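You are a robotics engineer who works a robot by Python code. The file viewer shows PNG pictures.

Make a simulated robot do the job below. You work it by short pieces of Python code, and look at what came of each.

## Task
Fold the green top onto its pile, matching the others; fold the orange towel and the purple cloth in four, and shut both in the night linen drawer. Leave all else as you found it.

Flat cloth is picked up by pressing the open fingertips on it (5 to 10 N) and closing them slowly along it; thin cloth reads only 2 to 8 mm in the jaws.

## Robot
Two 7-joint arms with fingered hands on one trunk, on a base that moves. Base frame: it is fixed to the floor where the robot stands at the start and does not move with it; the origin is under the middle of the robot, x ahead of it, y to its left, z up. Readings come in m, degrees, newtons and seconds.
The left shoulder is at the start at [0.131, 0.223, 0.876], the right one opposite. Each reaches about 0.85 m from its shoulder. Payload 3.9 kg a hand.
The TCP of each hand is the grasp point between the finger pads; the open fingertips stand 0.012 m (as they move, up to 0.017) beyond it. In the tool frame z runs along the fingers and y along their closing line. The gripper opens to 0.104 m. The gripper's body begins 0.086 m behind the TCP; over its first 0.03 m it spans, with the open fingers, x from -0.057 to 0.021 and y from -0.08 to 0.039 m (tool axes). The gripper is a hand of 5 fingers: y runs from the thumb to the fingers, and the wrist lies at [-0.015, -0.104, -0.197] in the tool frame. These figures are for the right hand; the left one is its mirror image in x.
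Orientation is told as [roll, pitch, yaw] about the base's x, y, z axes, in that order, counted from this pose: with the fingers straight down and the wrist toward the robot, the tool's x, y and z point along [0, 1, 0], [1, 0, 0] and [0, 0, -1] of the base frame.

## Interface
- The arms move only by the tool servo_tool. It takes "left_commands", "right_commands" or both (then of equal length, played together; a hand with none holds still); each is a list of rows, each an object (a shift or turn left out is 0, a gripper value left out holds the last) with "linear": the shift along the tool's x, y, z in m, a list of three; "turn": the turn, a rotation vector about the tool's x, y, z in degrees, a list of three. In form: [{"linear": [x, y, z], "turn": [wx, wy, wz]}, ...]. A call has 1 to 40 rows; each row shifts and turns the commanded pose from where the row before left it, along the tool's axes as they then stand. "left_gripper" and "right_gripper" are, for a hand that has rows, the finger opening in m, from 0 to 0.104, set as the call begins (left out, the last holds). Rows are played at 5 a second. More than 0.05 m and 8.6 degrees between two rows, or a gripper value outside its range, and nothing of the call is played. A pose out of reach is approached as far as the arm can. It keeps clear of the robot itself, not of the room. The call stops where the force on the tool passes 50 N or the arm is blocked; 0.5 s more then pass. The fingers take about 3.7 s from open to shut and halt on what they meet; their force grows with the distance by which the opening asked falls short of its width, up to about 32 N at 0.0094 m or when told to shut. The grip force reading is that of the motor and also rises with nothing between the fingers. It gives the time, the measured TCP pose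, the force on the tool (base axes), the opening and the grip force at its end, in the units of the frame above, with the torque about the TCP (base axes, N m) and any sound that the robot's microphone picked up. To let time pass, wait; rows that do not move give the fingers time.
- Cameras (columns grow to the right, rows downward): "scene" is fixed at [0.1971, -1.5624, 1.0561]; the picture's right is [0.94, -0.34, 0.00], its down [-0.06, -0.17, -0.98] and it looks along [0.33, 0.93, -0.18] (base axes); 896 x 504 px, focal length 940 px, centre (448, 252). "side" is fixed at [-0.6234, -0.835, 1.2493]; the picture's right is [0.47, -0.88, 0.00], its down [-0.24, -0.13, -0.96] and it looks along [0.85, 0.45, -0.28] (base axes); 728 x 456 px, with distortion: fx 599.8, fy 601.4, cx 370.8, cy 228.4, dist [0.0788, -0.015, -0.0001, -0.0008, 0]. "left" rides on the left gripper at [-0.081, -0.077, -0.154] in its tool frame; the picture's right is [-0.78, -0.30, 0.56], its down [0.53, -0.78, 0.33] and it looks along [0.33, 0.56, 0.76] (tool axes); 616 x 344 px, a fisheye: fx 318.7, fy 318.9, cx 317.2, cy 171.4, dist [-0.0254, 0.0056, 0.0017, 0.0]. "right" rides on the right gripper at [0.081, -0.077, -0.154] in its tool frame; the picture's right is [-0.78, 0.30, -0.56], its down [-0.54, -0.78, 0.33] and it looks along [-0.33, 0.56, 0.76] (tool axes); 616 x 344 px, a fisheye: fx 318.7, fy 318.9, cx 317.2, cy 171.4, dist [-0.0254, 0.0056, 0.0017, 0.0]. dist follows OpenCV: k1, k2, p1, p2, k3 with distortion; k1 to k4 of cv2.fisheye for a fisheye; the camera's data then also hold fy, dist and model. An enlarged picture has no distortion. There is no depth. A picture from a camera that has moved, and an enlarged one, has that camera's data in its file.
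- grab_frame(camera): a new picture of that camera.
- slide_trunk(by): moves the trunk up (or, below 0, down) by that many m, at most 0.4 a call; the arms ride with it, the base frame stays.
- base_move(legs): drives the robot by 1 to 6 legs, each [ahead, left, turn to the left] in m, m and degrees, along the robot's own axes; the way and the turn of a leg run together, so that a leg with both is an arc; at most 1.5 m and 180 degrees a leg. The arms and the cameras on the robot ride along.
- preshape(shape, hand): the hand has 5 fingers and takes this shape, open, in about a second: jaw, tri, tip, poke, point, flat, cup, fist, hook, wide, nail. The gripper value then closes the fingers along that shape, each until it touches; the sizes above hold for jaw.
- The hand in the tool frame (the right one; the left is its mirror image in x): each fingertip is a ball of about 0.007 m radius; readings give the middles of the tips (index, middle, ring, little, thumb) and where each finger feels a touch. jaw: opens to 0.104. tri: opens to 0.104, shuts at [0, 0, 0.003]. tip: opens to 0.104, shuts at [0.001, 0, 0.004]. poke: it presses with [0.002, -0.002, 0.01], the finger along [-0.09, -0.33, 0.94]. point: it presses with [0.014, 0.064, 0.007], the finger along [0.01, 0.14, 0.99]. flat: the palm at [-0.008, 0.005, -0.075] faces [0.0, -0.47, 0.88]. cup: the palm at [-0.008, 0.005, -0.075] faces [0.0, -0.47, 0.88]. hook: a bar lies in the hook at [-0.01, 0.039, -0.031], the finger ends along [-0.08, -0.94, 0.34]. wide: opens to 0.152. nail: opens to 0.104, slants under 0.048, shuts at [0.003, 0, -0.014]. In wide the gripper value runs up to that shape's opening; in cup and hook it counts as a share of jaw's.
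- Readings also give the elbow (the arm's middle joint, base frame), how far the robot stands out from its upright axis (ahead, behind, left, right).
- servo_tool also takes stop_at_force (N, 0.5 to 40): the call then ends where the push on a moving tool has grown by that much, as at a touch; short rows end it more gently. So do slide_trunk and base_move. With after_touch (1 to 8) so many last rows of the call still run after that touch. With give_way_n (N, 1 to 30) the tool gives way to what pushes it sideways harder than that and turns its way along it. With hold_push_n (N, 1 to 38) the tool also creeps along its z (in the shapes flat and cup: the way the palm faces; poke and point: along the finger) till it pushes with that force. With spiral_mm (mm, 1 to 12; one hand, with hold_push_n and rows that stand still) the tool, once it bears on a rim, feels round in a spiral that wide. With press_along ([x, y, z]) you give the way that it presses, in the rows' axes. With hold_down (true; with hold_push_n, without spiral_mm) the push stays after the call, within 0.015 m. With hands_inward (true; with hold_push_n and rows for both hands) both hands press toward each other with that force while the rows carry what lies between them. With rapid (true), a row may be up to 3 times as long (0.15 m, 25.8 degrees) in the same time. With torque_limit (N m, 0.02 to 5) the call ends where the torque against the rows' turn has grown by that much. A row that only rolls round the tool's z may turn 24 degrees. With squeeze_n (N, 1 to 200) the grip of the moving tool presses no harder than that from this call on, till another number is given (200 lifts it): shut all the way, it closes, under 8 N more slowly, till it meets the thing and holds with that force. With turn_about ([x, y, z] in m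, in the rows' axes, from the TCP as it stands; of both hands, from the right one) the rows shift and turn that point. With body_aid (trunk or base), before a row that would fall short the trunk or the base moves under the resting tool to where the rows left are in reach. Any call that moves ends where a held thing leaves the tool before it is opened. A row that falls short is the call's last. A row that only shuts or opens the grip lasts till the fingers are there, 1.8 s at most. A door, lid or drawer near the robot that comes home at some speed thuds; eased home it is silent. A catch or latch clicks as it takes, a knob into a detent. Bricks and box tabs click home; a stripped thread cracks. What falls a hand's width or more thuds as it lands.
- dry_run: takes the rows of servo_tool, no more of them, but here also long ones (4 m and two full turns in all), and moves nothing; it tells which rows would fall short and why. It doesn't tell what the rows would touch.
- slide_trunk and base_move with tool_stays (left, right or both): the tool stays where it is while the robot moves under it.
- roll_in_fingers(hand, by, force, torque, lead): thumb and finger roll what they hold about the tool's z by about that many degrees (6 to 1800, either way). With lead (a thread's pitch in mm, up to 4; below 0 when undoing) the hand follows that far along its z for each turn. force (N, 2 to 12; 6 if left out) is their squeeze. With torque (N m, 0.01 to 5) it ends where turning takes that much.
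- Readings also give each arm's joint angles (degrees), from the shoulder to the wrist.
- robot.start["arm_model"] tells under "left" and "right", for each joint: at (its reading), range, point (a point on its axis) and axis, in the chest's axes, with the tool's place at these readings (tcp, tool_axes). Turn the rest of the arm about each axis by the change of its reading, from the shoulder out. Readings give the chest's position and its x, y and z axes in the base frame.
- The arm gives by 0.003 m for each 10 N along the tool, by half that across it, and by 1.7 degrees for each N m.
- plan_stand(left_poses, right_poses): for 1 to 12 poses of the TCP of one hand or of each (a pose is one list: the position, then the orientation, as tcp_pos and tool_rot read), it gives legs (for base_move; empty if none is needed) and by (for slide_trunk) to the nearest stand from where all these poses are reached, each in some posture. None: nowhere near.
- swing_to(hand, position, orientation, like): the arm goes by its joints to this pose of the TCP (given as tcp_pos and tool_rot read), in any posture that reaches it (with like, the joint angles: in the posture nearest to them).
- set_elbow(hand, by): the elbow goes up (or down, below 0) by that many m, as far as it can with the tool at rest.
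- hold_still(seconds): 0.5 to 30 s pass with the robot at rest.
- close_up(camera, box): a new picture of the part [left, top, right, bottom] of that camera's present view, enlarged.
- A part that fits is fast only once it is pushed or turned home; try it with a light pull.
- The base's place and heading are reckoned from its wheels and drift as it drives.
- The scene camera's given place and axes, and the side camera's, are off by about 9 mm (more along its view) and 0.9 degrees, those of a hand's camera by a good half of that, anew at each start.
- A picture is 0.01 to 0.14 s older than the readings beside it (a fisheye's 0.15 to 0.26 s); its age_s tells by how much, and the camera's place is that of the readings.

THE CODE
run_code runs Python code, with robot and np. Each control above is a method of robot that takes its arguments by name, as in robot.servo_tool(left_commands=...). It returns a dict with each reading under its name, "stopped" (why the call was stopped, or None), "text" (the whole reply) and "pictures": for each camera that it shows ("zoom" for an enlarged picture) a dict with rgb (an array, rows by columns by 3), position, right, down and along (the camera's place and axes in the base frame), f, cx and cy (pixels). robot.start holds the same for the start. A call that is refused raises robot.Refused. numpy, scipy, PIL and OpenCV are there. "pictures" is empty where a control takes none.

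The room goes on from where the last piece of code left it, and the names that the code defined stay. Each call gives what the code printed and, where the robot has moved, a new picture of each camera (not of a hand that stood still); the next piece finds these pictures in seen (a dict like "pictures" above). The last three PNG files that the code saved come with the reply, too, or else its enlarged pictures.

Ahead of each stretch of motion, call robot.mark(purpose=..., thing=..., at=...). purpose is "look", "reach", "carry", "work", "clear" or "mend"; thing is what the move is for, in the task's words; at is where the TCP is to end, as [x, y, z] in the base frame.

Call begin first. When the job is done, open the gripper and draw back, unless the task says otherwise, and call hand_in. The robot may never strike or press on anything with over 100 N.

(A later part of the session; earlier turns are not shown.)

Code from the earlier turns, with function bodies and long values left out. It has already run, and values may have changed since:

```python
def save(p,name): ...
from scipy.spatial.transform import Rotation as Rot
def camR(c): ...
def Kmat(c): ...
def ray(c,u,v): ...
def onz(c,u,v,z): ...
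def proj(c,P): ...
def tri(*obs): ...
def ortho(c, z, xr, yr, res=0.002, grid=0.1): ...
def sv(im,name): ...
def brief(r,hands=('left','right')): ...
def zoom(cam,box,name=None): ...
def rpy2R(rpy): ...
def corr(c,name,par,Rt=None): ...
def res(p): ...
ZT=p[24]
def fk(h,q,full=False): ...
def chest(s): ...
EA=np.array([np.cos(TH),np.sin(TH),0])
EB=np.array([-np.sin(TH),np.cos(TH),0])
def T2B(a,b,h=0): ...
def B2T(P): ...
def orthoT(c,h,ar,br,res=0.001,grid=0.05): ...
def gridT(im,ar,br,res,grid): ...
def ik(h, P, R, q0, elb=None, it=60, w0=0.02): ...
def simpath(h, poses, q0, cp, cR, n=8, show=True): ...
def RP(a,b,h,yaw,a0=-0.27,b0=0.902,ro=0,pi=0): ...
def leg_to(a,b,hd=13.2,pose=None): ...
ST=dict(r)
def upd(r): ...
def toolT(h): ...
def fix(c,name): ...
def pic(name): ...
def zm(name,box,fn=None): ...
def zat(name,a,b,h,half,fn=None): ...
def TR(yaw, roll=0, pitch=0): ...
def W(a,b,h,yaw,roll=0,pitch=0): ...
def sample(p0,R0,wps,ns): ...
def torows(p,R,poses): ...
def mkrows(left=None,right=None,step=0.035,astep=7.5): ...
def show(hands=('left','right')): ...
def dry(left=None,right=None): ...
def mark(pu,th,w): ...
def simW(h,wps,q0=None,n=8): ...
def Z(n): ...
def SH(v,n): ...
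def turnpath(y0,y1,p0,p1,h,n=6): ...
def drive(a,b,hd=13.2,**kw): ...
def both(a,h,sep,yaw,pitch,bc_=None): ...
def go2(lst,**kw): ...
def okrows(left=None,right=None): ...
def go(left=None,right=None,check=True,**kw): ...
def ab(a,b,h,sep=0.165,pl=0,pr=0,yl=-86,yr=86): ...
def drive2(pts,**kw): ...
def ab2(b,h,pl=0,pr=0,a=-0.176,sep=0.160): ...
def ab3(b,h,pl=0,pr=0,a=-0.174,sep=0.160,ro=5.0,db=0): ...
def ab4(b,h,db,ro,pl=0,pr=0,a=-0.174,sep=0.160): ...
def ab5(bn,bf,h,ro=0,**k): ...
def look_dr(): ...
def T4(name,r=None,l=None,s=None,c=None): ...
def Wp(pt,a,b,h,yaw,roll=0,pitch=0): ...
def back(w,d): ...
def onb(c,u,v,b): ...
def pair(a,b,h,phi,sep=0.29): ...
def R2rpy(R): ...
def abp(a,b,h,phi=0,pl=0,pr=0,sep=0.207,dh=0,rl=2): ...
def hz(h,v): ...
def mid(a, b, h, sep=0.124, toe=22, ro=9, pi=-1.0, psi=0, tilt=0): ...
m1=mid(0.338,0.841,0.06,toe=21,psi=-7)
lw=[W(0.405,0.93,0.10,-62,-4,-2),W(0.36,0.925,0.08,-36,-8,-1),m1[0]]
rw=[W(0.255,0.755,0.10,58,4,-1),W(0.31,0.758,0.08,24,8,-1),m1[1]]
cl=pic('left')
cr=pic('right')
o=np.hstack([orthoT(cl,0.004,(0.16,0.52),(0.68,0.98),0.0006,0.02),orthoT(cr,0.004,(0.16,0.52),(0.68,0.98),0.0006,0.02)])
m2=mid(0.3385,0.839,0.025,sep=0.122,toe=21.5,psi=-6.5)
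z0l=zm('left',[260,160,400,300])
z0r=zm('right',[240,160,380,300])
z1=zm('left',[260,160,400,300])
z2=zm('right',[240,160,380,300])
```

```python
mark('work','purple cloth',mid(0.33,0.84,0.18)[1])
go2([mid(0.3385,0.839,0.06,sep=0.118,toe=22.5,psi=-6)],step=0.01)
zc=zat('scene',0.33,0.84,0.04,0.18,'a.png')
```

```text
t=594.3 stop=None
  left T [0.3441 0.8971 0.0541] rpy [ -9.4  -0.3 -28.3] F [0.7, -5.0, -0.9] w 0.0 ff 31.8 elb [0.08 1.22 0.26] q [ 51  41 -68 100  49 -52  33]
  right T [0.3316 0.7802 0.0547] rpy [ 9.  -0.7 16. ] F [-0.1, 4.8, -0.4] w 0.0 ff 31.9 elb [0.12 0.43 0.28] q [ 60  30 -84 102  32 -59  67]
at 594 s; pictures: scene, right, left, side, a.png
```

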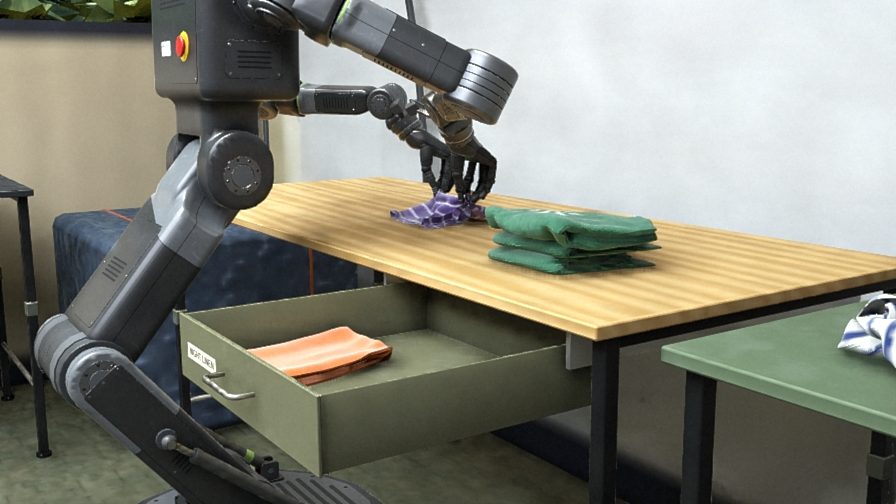

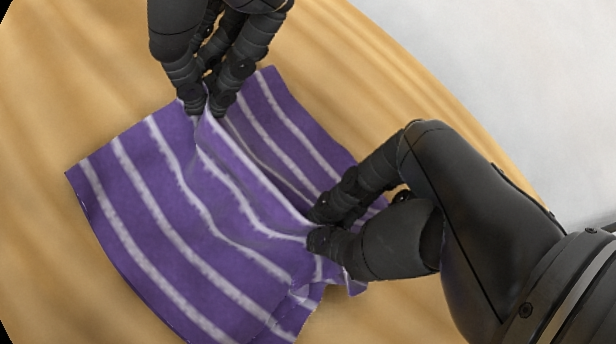

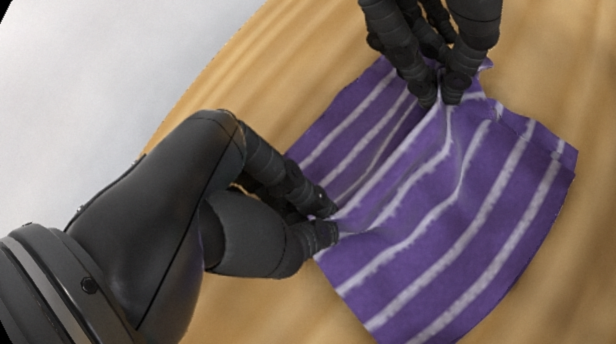

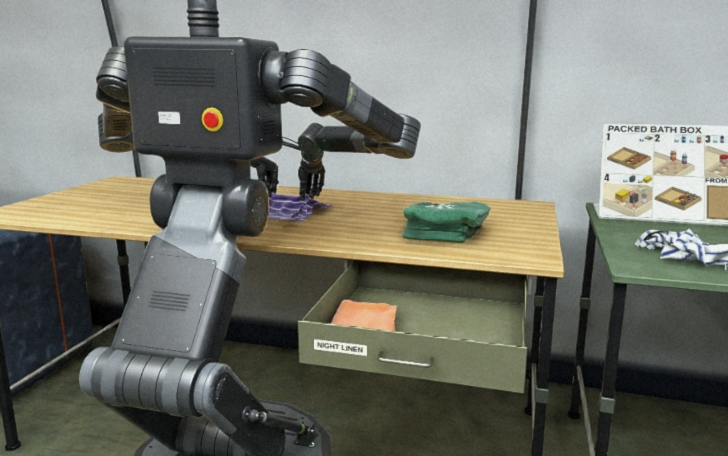

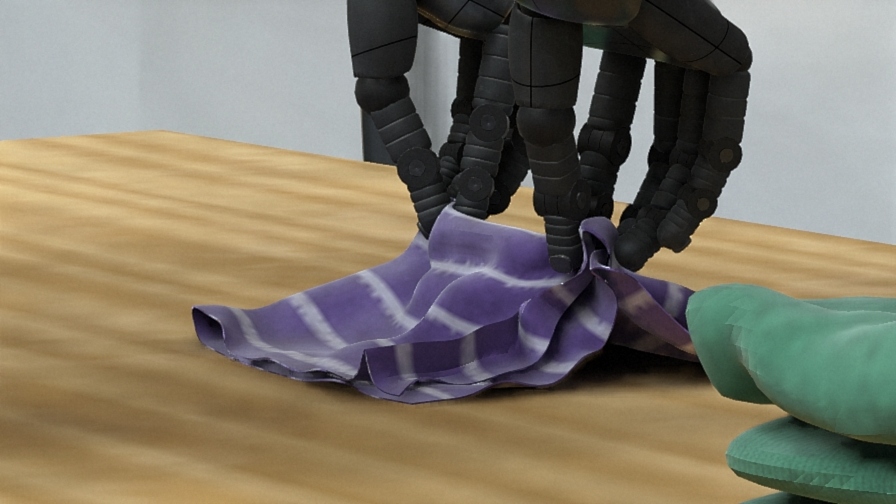

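```python
SP=0.1135;TOE=23
go2([mid(0.338,0.835,0.11,sep=SP,toe=TOE,psi=-4),mid(0.338,0.80,0.19,sep=SP,toe=TOE,psi=0)],step=0.02)
zc=zat('scene',0.335,0.80,0.11,0.22,'a.png')
zs=zat('side',0.335,0.80,0.11,0.2,'b.png')
```

```text
t=596.4 stop=None
  left T [0.3381 0.8576 0.1902] rpy [ -8.9  -0.9 -23.2] F [0.5, -2.2, -0.7] w 0.0 ff 31.5 elb [0.12 1.2  0.31] q [ 64  37 -64 111  52 -72  47]
  right T [0.3381 0.7417 0.1892] rpy [ 8.9 -1.  23. ] F [-0.1, 1.8, -0.4] w 0.0 ff 31.9 elb [0.13 0.38 0.36] q [ 75  39 -78 110  56 -64  53]
at 597 s; pictures: scene, right, left, side, a.png, b.png
```

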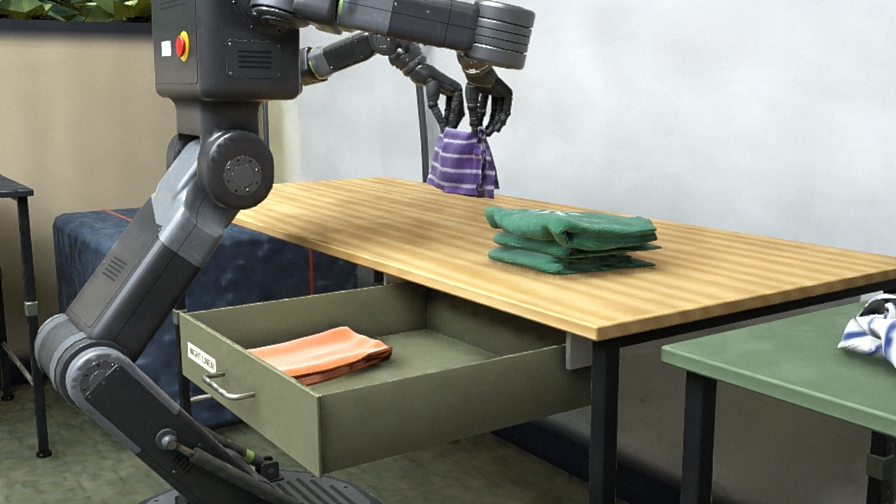

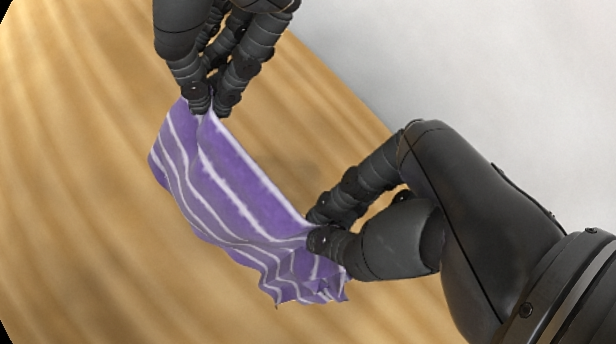

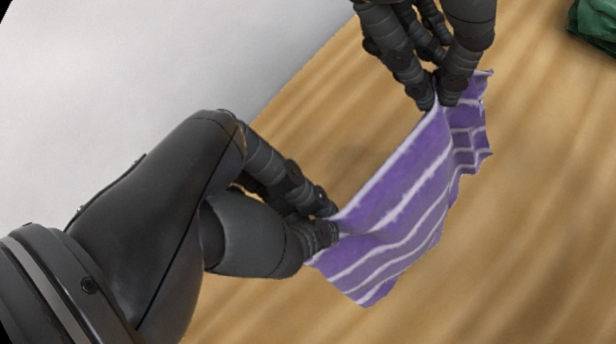

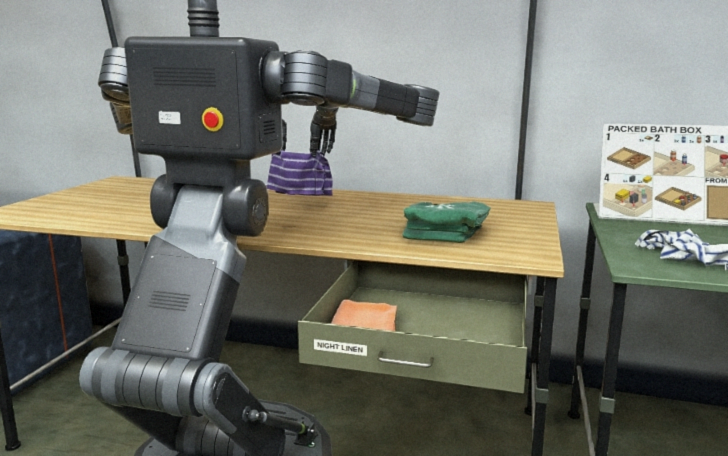

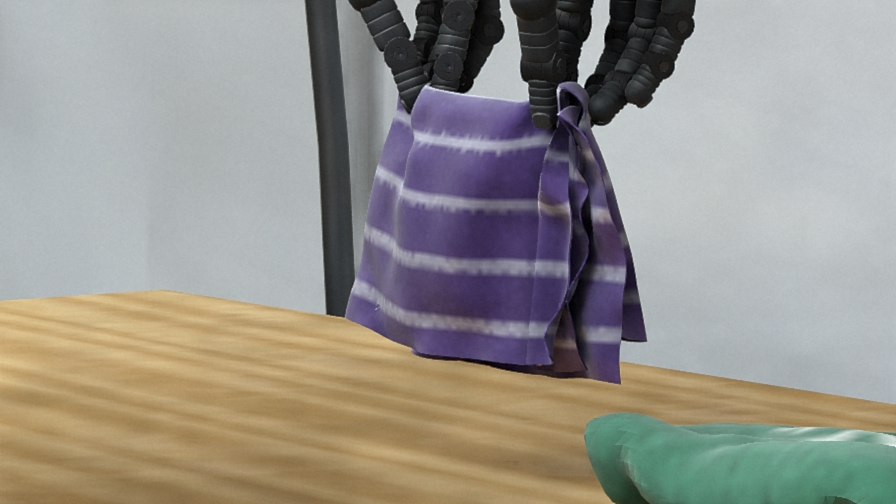

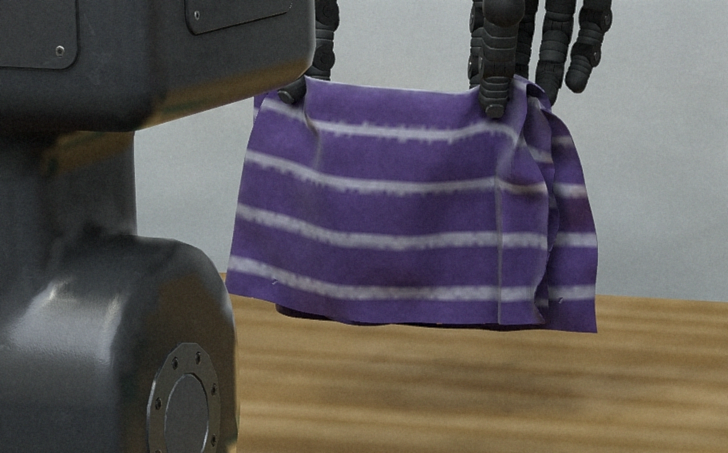

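```python
cs=pic('scene'); print('side table corner',B2T(onz(cs,662,349,ZT)))
mark('carry','purple cloth',W(-0.11,0.24,-0.10,0))
drive2([(-0.595,0.79),(-0.60,0.24)])
show()
cl=pic('left');cr=pic('right')
o=np.hstack([orthoT(cl,-0.127,(-0.40,0.04),(0.02,0.56),0.001,0.05),orthoT(cr,-0.127,(-0.40,0.04),(0.02,0.56),0.001,0.05)]); sv(o,'a.png')
```

```text
side table corner [-0.0082 -0.11    0.    ]
base [-0.5988  0.2519] 12.5 None
t=603.1 stop=None
  left T [-0.1155  0.3059  0.1895] rpy [ -8.9  -1.  -23.6] F [0.5, -2.1, -0.5] w 0.0 ff 31.7 elb [-0.33  0.65  0.31] q [ 64  37 -64 111  52 -72  47]
  right T [-0.1166  0.19    0.1897] rpy [ 8.8 -0.9 22.6] F [-0.3, 1.4, -0.4] w 0.0 ff 31.9 elb [-0.33 -0.17  0.36] q [ 75  39 -78 110  56 -64  53]
at 604 s; pictures: scene, right, left, side, a.png
```

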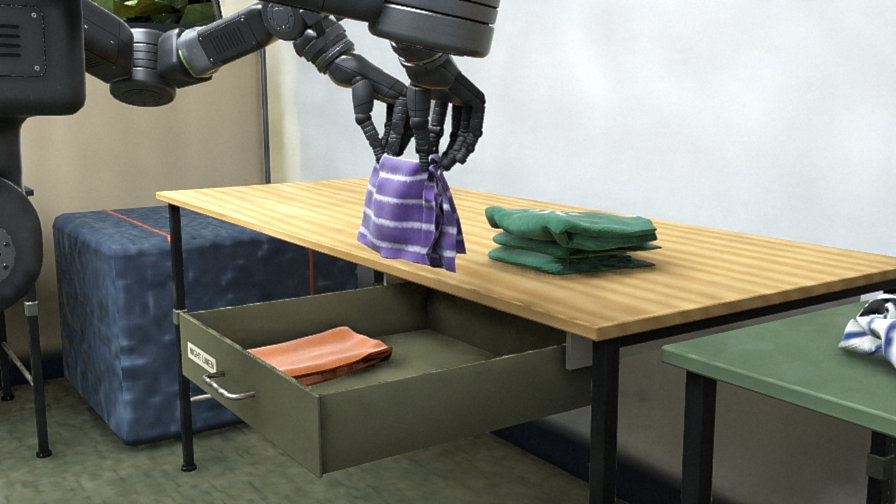

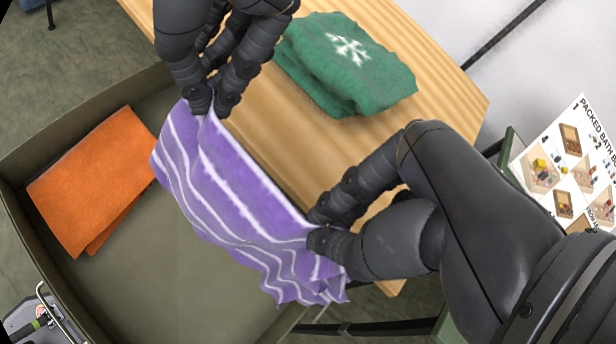

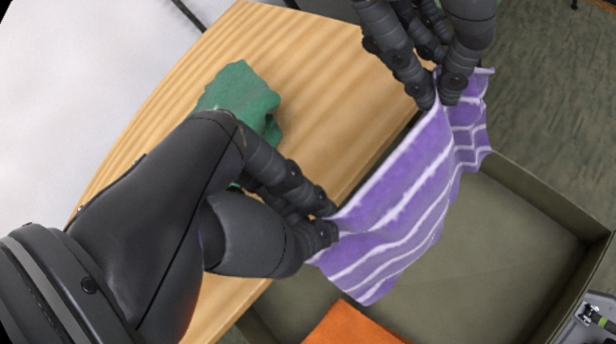

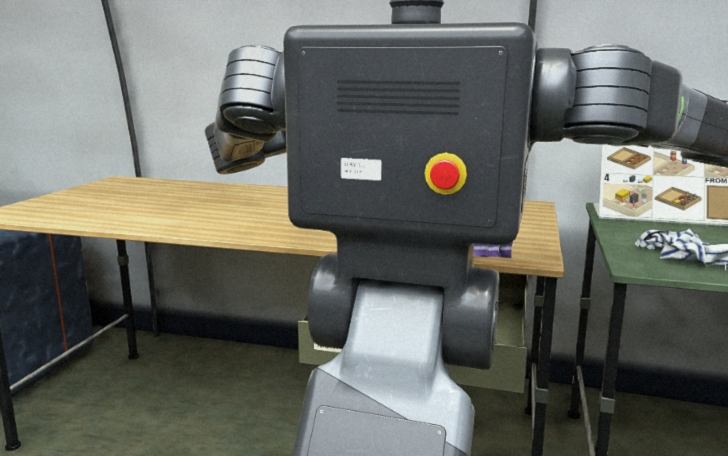

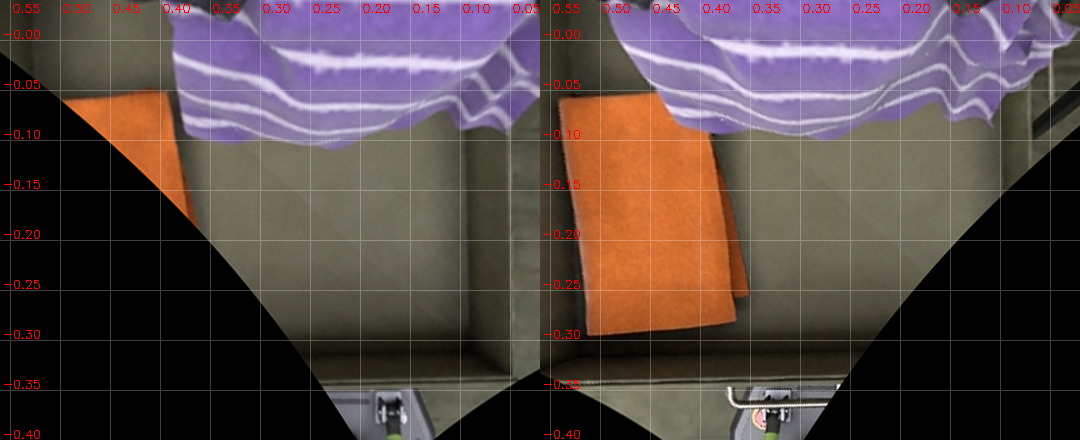

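```python
upd(robot.slide_trunk(by=-0.09)); show()
def md(a,h,tilt): return mid(a,0.236,h,sep=SP,toe=TOE,psi=0,tilt=tilt)
PA=[md(-0.19,0.075,10),md(-0.255,0.04,20),md(-0.292,0.018,26),md(-0.290,0.006,28)]
PB=[md(-0.243,-0.008,28),md(-0.19,-0.042,28),md(-0.128,-0.088,28)]
print(okrows([p[0] for p in PA+PB],[p[1] for p in PA+PB]))
_=simW('left',[p[0] for p in PA+PB]);_=simW('right',[p[1] for p in PA+PB])
```

```text
t=605.9 stop=None
  left T [-0.1161  0.3042  0.1001] rpy [ -8.9  -0.9 -23.6] F [0.3, -1.4, -0.3] w 0.0 ff 32.0 elb [-0.32  0.63  0.16] q [ 56  31 -48 116  45 -84  41]
  right T [-0.1174  0.189   0.101 ] rpy [ 8.9 -0.9 22.6] F [-0.3, 1.0, -0.4] w 0.0 ff 31.9 elb [-0.33 -0.15  0.18] q [ 60  34 -54 115  48 -80  45]
True
left [-0.19  0.29  0.07] q [ 57  34 -56 122  51 -86  54] err 0.000 0.0 elb [-0.33  0.64  0.16] wr [-0.24  0.38  0.28]
left [-0.26  0.29  0.04] q [ 57  38 -65 127  57 -83  62] err 0.000 0.0 elb [-0.34  0.66  0.17] wr [-0.27  0.38  0.25]
left [-0.29  0.29  0.02] q [ 58  40 -71 128  59 -80  66] err 0.000 0.0 elb [-0.34  0.67  0.17] wr [-0.28  0.38  0.23]
left [-0.29  0.29  0.01] q [ 60  41 -75 126  61 -76  66] err 0.000 0.0 elb [-0.34  0.67  0.18] wr [-0.27  0.38  0.21]
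left [-0.24  0.29 -0.01] q [ 63  39 -76 115  64 -72  59] err 0.000 0.0 elb [-0.33  0.66  0.19] wr [-0.23  0.38  0.2 ]
left [-0.19  0.29 -0.04] q [ 63  35 -78 101  67 -67  49] err 0.000 0.0 elb [-0.32  0.64  0.18] wr [-0.17  0.38  0.16]
left [-0.13  0.29 -0.09] q [ 62  27 -77  81  71 -62  36] err 0.000 0.0 elb [-0.3   0.61  0.17] wr [-0.11  0.38  0.12]
right [-0.19  0.18  0.07] q [ 60  40 -59 123  56 -81  52] err 0.000 0.0 elb [-0.35 -0.17  0.19] wr [-0.24  0.1   0.28]
right [-0.26  0.18  0.04] q [ 58  44 -66 128  60 -79  58] err 0.000 0.0 elb [-0.36 -0.19  0.19] wr [-0.27  0.1   0.25]
right [-0.29  0.18  0.02] q [ 58  45 -71 129  62 -77  62] err 0.000 0.0 elb [-0.37 -0.19  0.19] wr [-0.28  0.1   0.23]
right [-0.29  0.18  0.01] q [ 59  45 -74 126  64 -74  61] err 0.000 0.0 elb [-0.37 -0.19  0.19] wr [-0.27  0.1   0.21]
right [-0.24  0.18 -0.01] q [ 62  42 -75 116  67 -71  54] err 0.000 0.0 elb [-0.35 -0.18  0.19] wr [-0.23  0.1   0.2 ]
right [-0.19  0.18 -0.04] q [ 62  38 -76 102  69 -67  44] err 0.000 0.0 elb [-0.34 -0.16  0.19] wr [-0.17  0.1   0.16]
right [-0.13  0.18 -0.09] q [ 62  30 -76  81  72 -63  31] err 0.000 0.0 elb [-0.32 -0.12  0.17] wr [-0.11  0.1   0.12]
at 606 s; pictures: scene, right, left, side
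```

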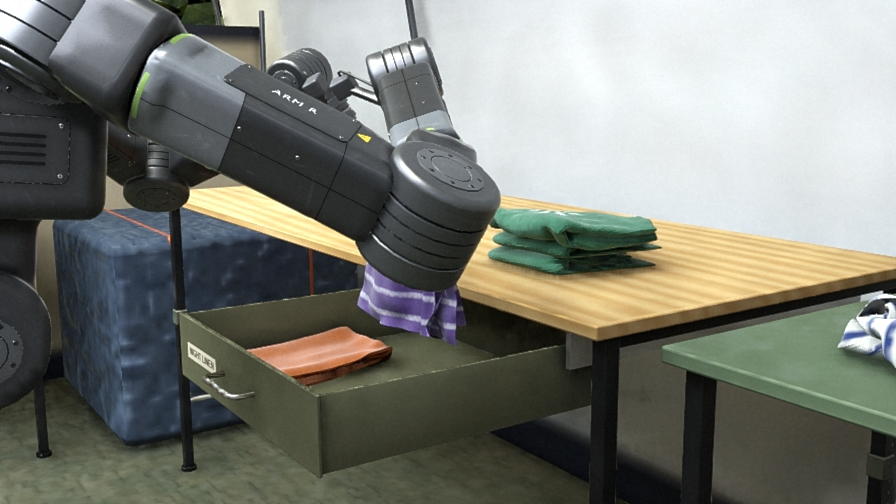

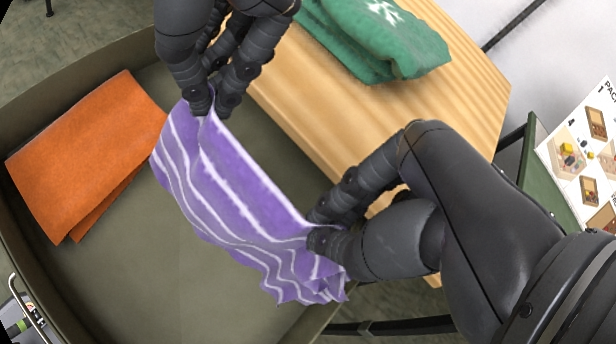

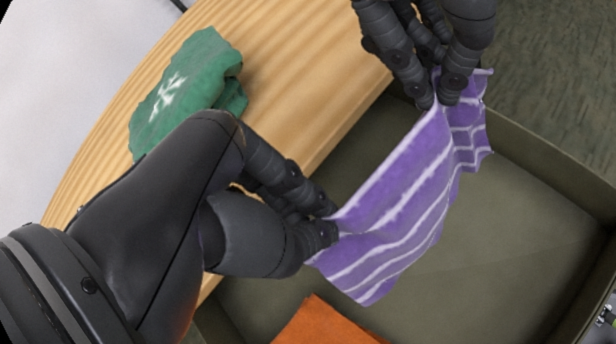

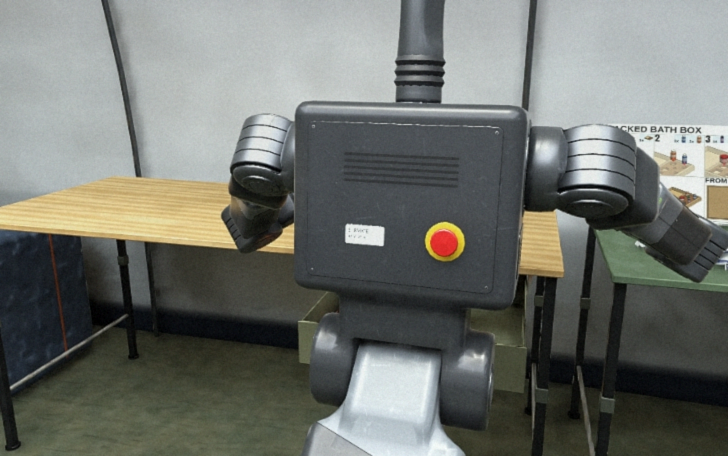

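```python
mark('carry','purple cloth',PB[-1][1])
go2(PA,step=0.022,astep=5,quiet=True)
zc=zat('scene',-0.27,0.236,-0.05,0.22,'b.png')
go2(PB,step=0.012)
cl=pic('left');cr=pic('right')
o=np.hstack([orthoT(cl,-0.122,(-0.33,-0.03),(0.08,0.40),0.0006,0.02),orthoT(cr,-0.122,(-0.33,-0.03),(0.08,0.40),0.0006,0.02)]); sv(o,'a.png')
zc=zat('scene',-0.18,0.236,-0.08,0.22,'c.png')
```

```text
t=613.9 stop=None
  left T [-0.1271  0.293  -0.0879] rpy [-20.7  24.7 -25.4] F [0.2, -0.3, -0.3] w 0.0 ff 32.0 elb [-0.34  0.58  0.11] q [ 47  21 -52  82  55 -77  28]
  right T [-0.1275  0.1799 -0.0878] rpy [20.7 24.7 25.4] F [-0.2, 0.0, 0.5] w 0.0 ff 32.3 elb [-0.34 -0.1   0.13] q [ 51  26 -58  82  61 -73  27]
at 614 s; pictures: scene, right, left, side, b.png, a.png, c.png
```

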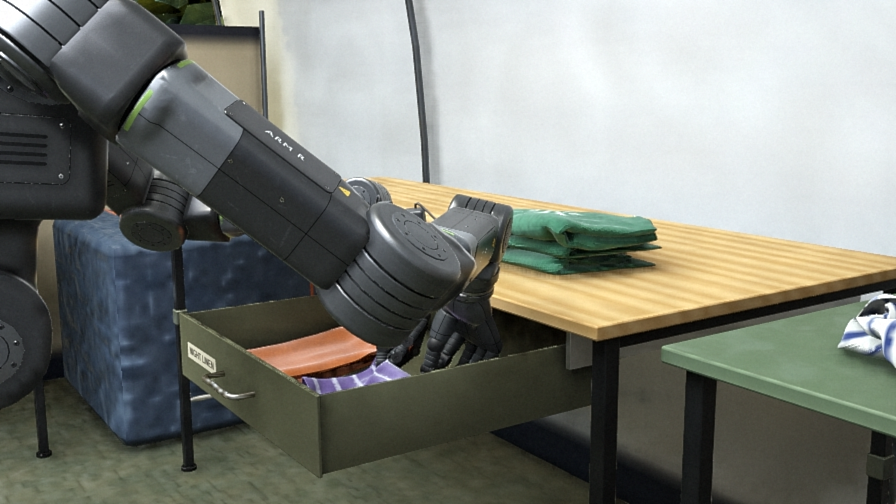

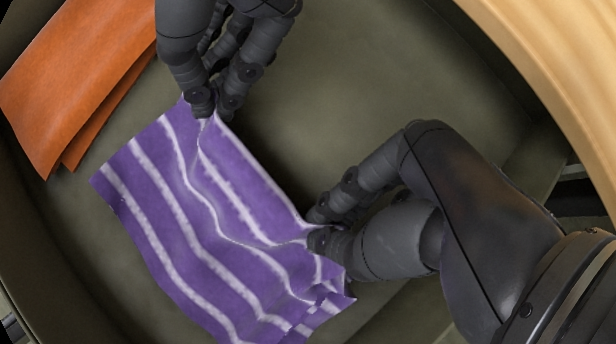

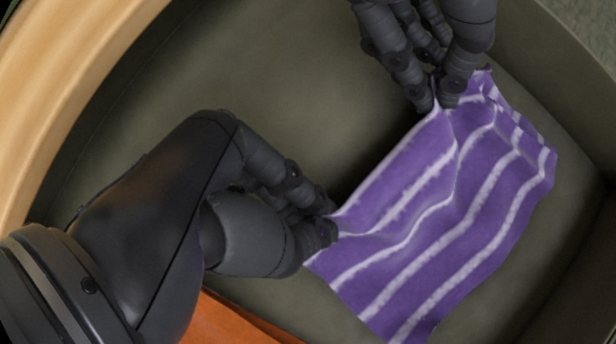

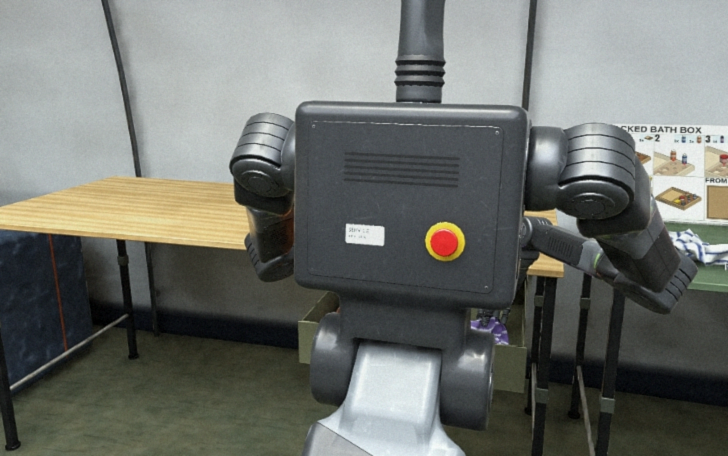

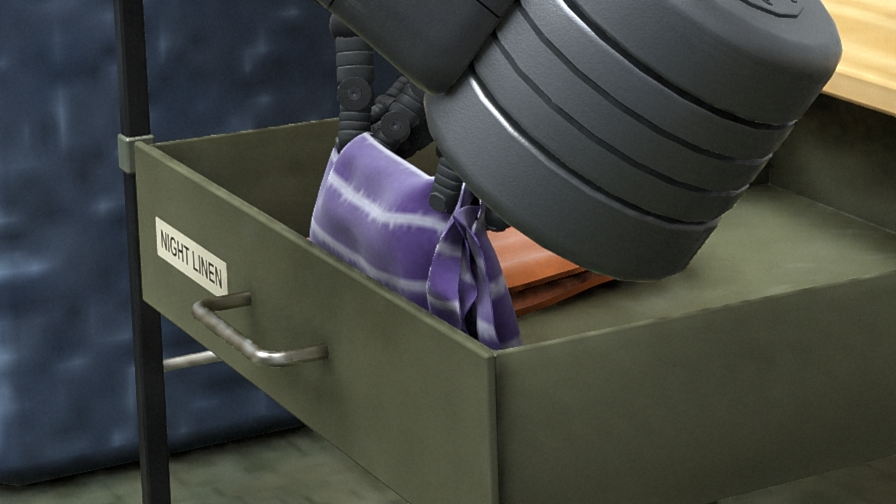

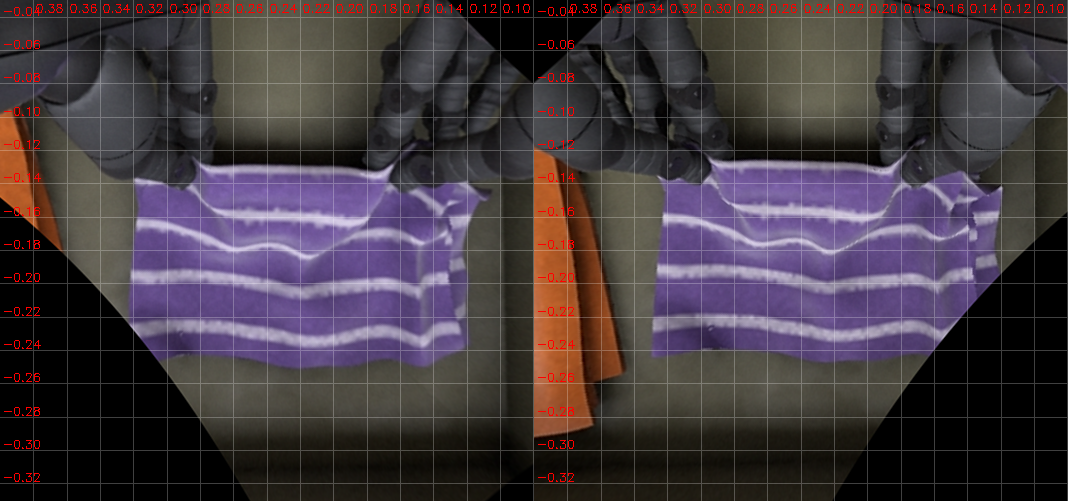

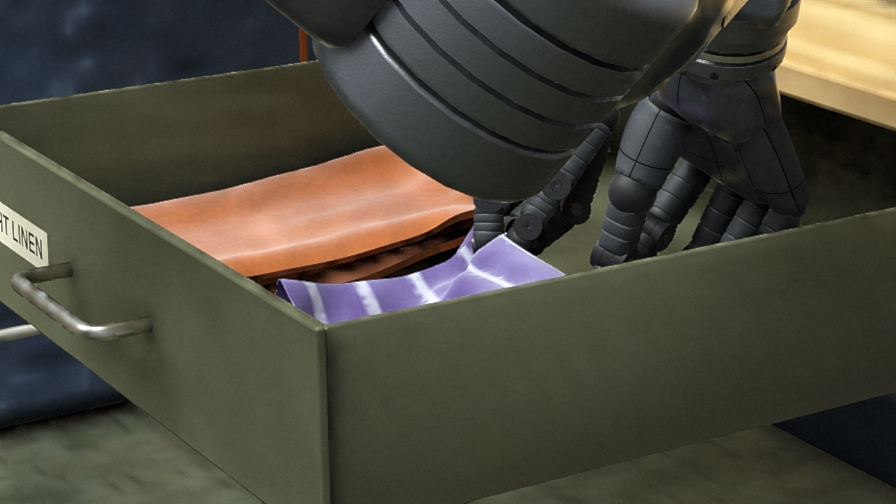

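```python
z1=zm('left',[470,60,590,200]); z2=zm('right',[70,140,210,300])
sv(np.hstack([z1['rgb'],z2['rgb']]).astype(np.uint8),'a.png')
z3=zm('side',[455,305,530,352],'b.png')
z4=zm('scene',[285,345,425,405],'c.png')
```

```text
at 614 s; pictures: a.png, b.png, c.png
```

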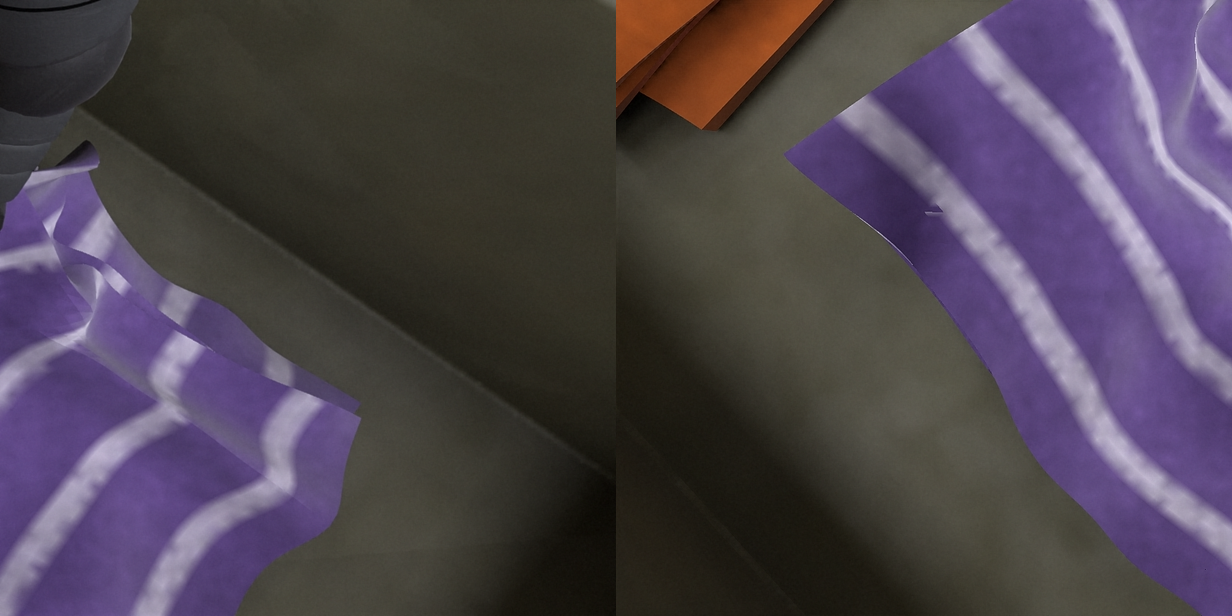

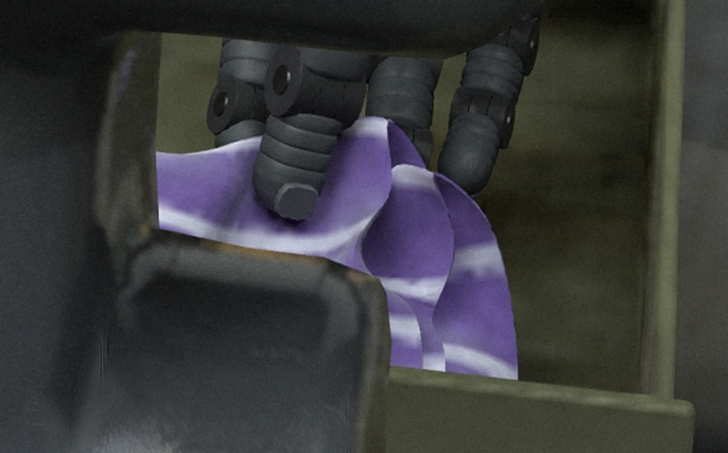

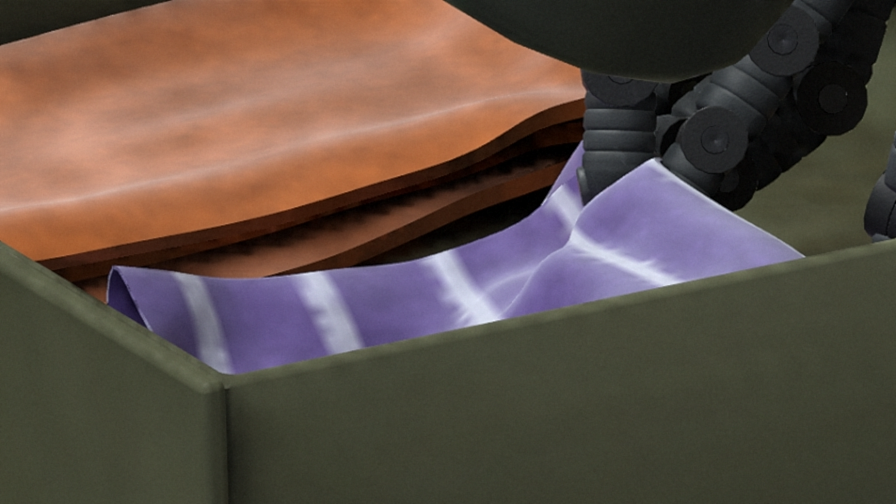

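```python
go2([md(-0.113,-0.094,28)],step=0.008,quiet=True)
mark('clear','purple cloth',md(-0.26,0.05,0)[1])
go2([md(-0.106,-0.091,26)],step=0.001,lg=0.03,rg=0.03,quiet=True)
go2([md(-0.108,-0.065,17),md(-0.13,-0.02,8)],step=0.012,astep=4,quiet=True)
lw=[W(-0.19,0.31,0.03,-23,-6,0),W(-0.235,0.33,0.05,-20,-3,-3)]; rw=[W(-0.19,0.165,0.03,23,6,0),W(-0.235,0.155,0.05,20,3,-3)]
go(left=lw,right=rw,step=0.028)
cl=pic('left');cr=pic('right')
o=np.hstack([orthoT(cl,-0.118,(-0.33,-0.03),(0.08,0.40),0.0006,0.02),orthoT(cr,-0.118,(-0.33,-0.03),(0.08,0.40),0.0006,0.02)]); sv(o,'a.png')
z1=zat('left',-0.17,0.225,-0.118,0.13,'b.png'); z2=zat('right',-0.17,0.225,-0.118,0.13,'c.png')
```

```text
t=620.7 stop=None
  left T [-0.2344  0.3309  0.0503] rpy [ -3.   -2.9 -20.2] F [0.1, -0.2, 0.0] w 0.0313 ff 0.0 elb [-0.4   0.66  0.12] q [ 40  38 -54 140  25 -92  53]
  right T [-0.2346  0.1545  0.0497] rpy [ 2.9 -2.6 20.3] F [0.6, 0.1, -0.4] w 0.0307 ff 0.1 elb [-0.4  -0.19  0.15] q [ 46  44 -59 140  29 -86  56]
at 621 s; pictures: scene, right, left, side, a.png, b.png, c.png
```

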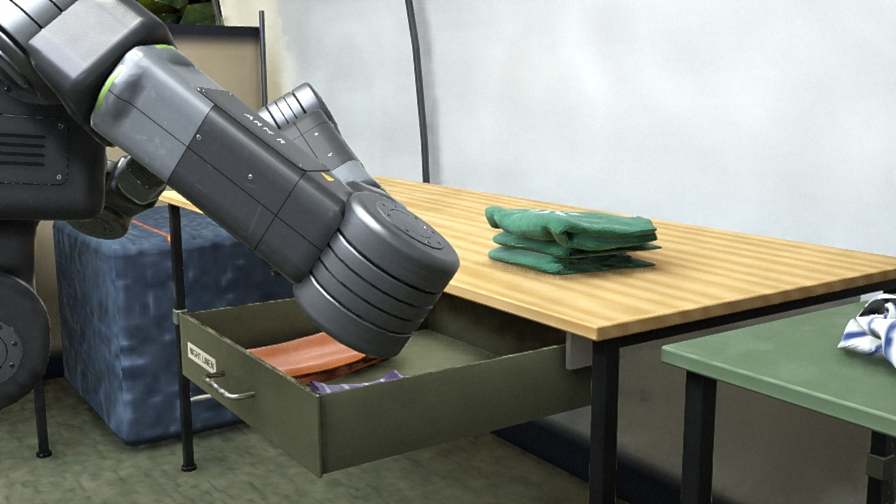

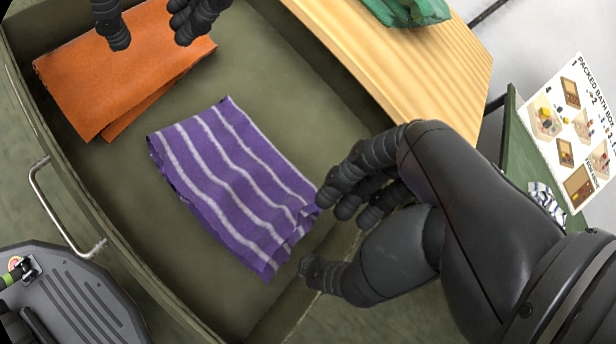

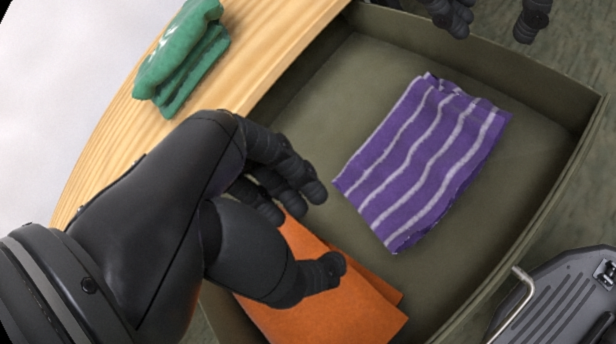

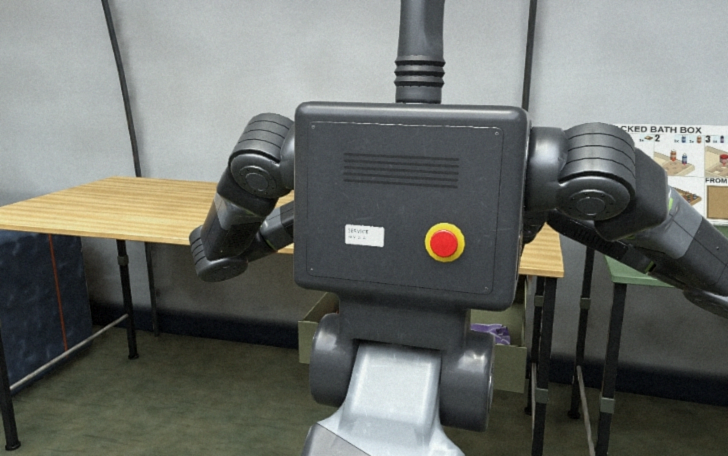

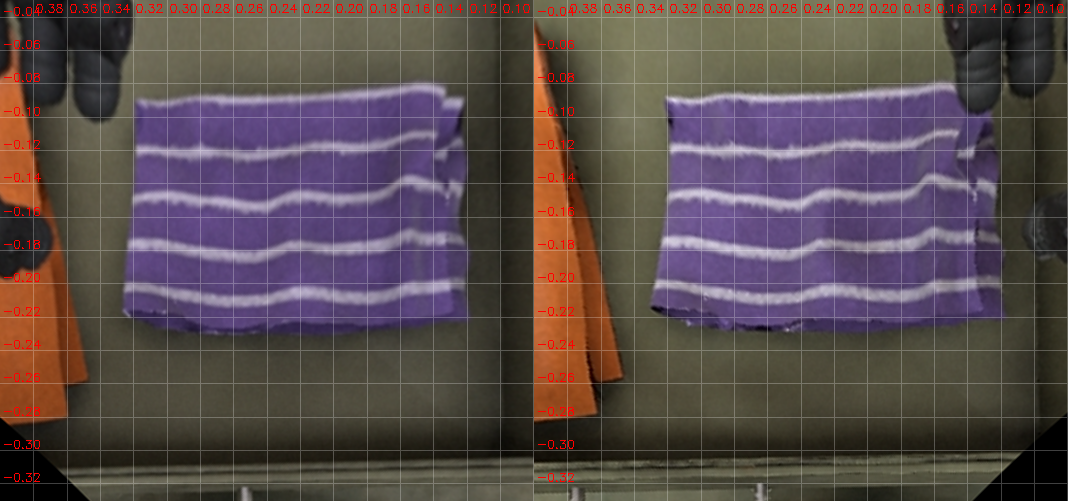

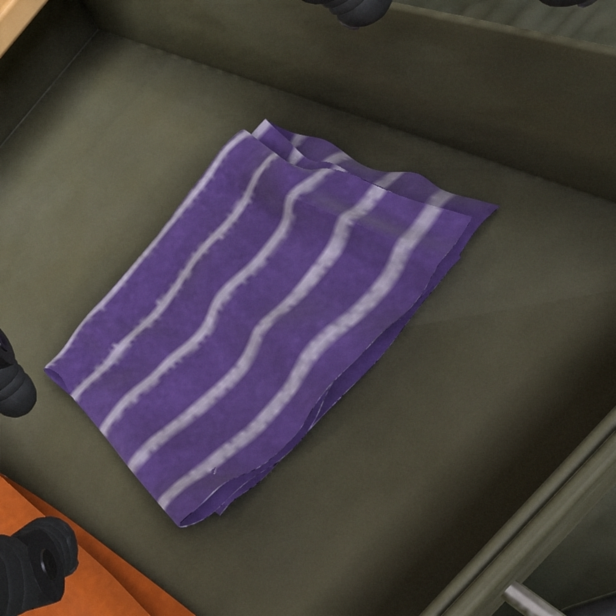

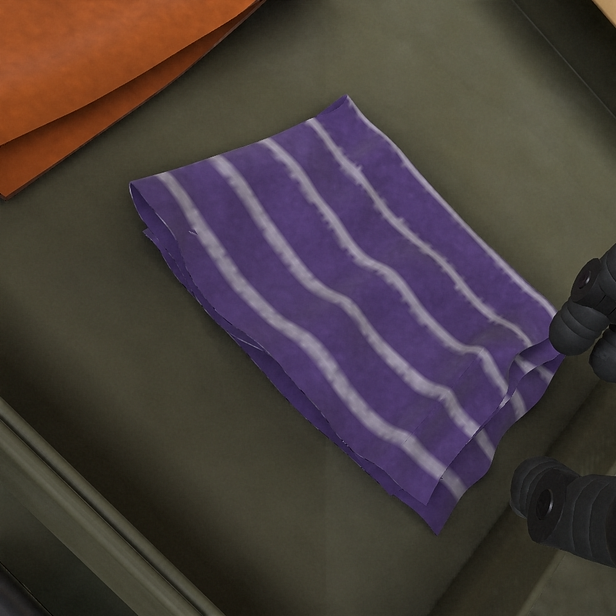

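```python
z1=zat('left',-0.21,0.14,-0.118,0.05); z2=zat('right',-0.21,0.14,-0.118,0.05)
sv(np.hstack([z1['rgb'],z2['rgb']]).astype(np.uint8),'a.png')
z3=zm('side',[455,305,530,352],'b.png')
o=np.hstack([orthoT(cl,-0.088,(-0.42,-0.26),(0.16,0.44),0.0006,0.02),orthoT(cr,-0.088,(-0.42,-0.26),(0.16,0.44),0.0006,0.02)]); sv(o,'c.png')
print(B2T(np.r_[ST['robot x, y, heading'][:2],0]),ST['robot x, y, heading'][2], B2T(np.array(ST['chest position'])))
```

```text
[-0.5988  0.2517 -0.7767] 12.5 [-0.5976  0.2511  0.3339]
at 621 s; pictures: a.png, b.png, c.png
```

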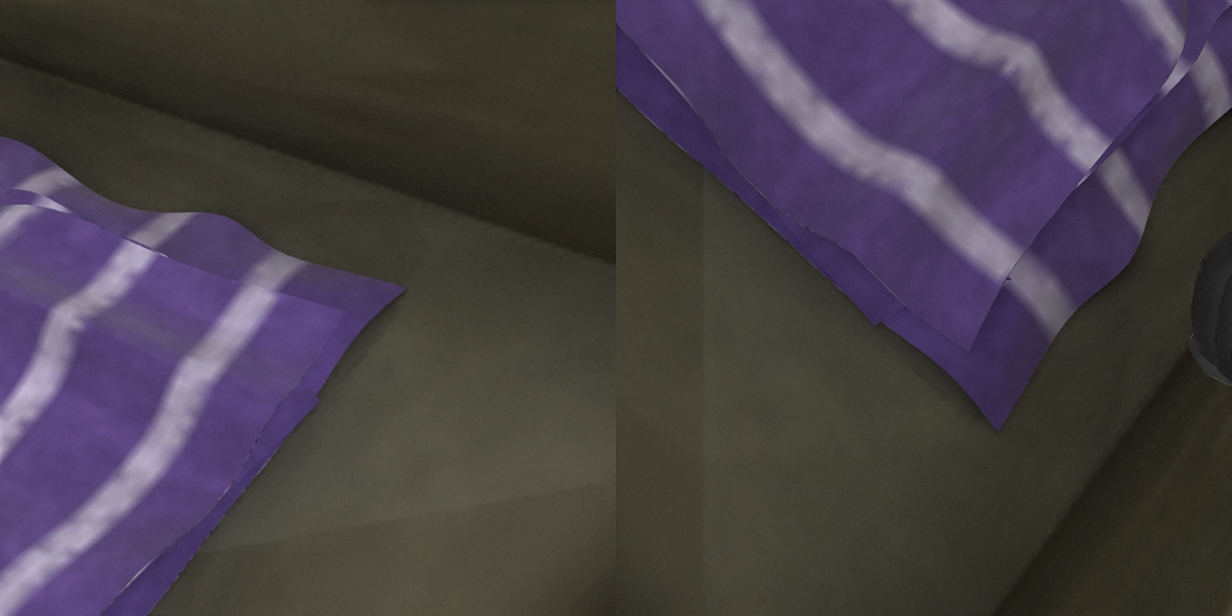

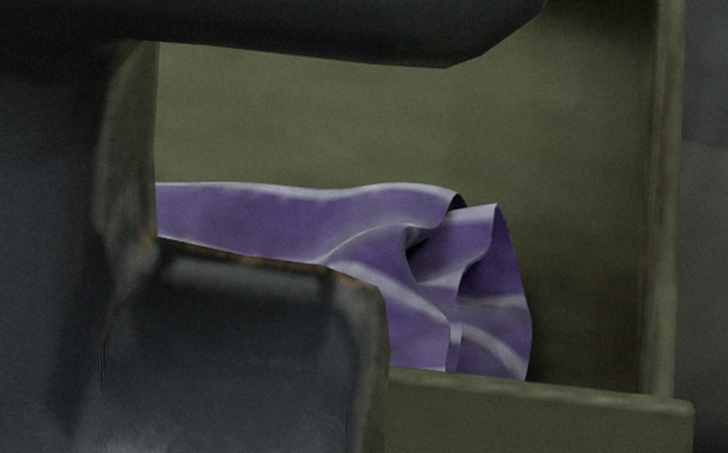

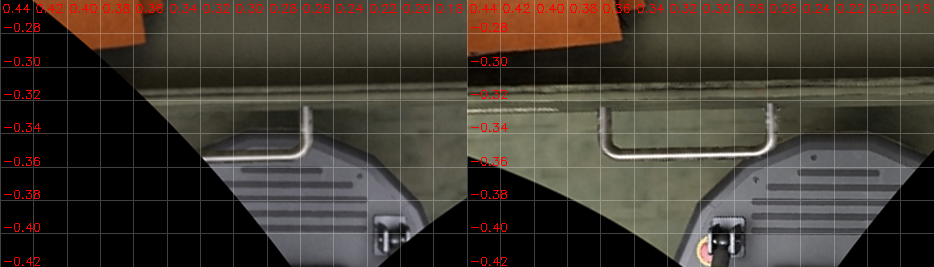

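```python
def shift(ws,da,db): return [(w[0]+da*EA+db*EB,w[1]) for w in ws]
for ba,pi in((-0.67,-58),(-0.655,-62)):
    zt=TR(0,0,pi)[:,2]; bar=T2B(-0.353,0.316,-0.088)
    g=(bar+0.006*zt,TR(0,0,pi)); pre=(g[0]-0.045*zt,g[1]); end=(g[0]+0.335*EA,g[1])
    ws=[W(-0.365,0.36,0.0,10,0,-22),W(-0.395,0.325,-0.04,3,0,-45),pre,g,end]
    sh=shift(ws,-0.5988-ba,0.2517-0.535)
    print(ba,pi,okrows(right=sh)); _=simW('right',sh)
```

```text
DRY: right hand would fall short: row 1, 2, 3, 4, 5, 6 (row 1: joint 4 at its end (1 is at the shoulder); short by 0.034 m and 7.0 degrees; another posture of the arm reaches the last pose; with body_aid the robot looks for a place from which the rows are in reach)
right fingertips at the last pose, as now bent (base frame): [[0.803, -0.564, 0.702], [0.807, -0.581, 0.702], [0.808, -0.598, 0.705], [0.802, -0.615, 0.712], [0.781, -0.576, 0.665]]
-0.67 -58 False
right [-0.29  0.08  0.  ] q [ 14  65 -67 143 -29 -69  80] err 0.048 5.2 elb [-0.54 -0.26  0.18] wr [-0.45  0.02  0.12]
right [-0.32  0.04 -0.04] q [ -6  61 -70 129 -82 -73 111] err 0.029 0.0 elb [-0.6  -0.25  0.16] wr [-0.54  0.02  0.03]
right [-0.31  0.03 -0.07] q [ -8  53 -68 113 -98 -79 123] err 0.000 0.0 elb [-0.61 -0.22  0.12] wr [-0.54  0.02 -0.05]
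right [-0.28  0.03 -0.09] q [ -4  49 -66 106 -96 -74 126] err 0.000 0.0 elb [-0.6  -0.21  0.1 ] wr [-0.5   0.02 -0.08]
right [ 0.06  0.03 -0.09] q [ 37  26 -60  59 -89 -43 140] err 0.000 0.0 elb [-0.4  -0.1   0.08] wr [-0.16  0.02 -0.08]
DRY: right hand would fall short: row 1, 2, 3, 4, 5, 6, 7 (row 1: joint 4 at its end (1 is at the shoulder); short by 0.04 m and 8.0 degrees; another posture of the arm reaches the last pose; with body_aid the robot looks for a place from which the rows are in reach)
right fingertips at the last pose, as now bent (base frame): [[0.788, -0.568, 0.704], [0.792, -0.585, 0.704], [0.793, -0.602, 0.706], [0.786, -0.619, 0.713], [0.768, -0.579, 0.664]]
-0.655 -62 False
right [-0.31  0.08  0.  ] q [ 11  66 -69 143 -33 -70  82] err 0.060 6.7 elb [-0.54 -0.26  0.18] wr [-0.46  0.02  0.11]
right [-0.34  0.04 -0.04] q [ -8  62 -72 130 -85 -75 112] err 0.038 0.0 elb [-0.6  -0.25  0.16] wr [-0.55  0.02  0.03]
right [-0.33  0.03 -0.07] q [  -9   51  -70  109 -104  -83  126] err 0.000 0.0 elb [-0.61 -0.21  0.12] wr [-0.55  0.02 -0.07]
right [-0.29  0.03 -0.09] q [  -5   48  -66  103 -102  -78  129] err 0.000 0.0 elb [-0.6 -0.2  0.1] wr [-0.51  0.02 -0.09]
right [ 0.04  0.03 -0.09] q [ 35  26 -62  58 -93 -49 144] err 0.000 0.0 elb [-0.41 -0.1   0.07] wr [-0.18  0.02 -0.09]
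at 621 s; pictures: scene, side
```

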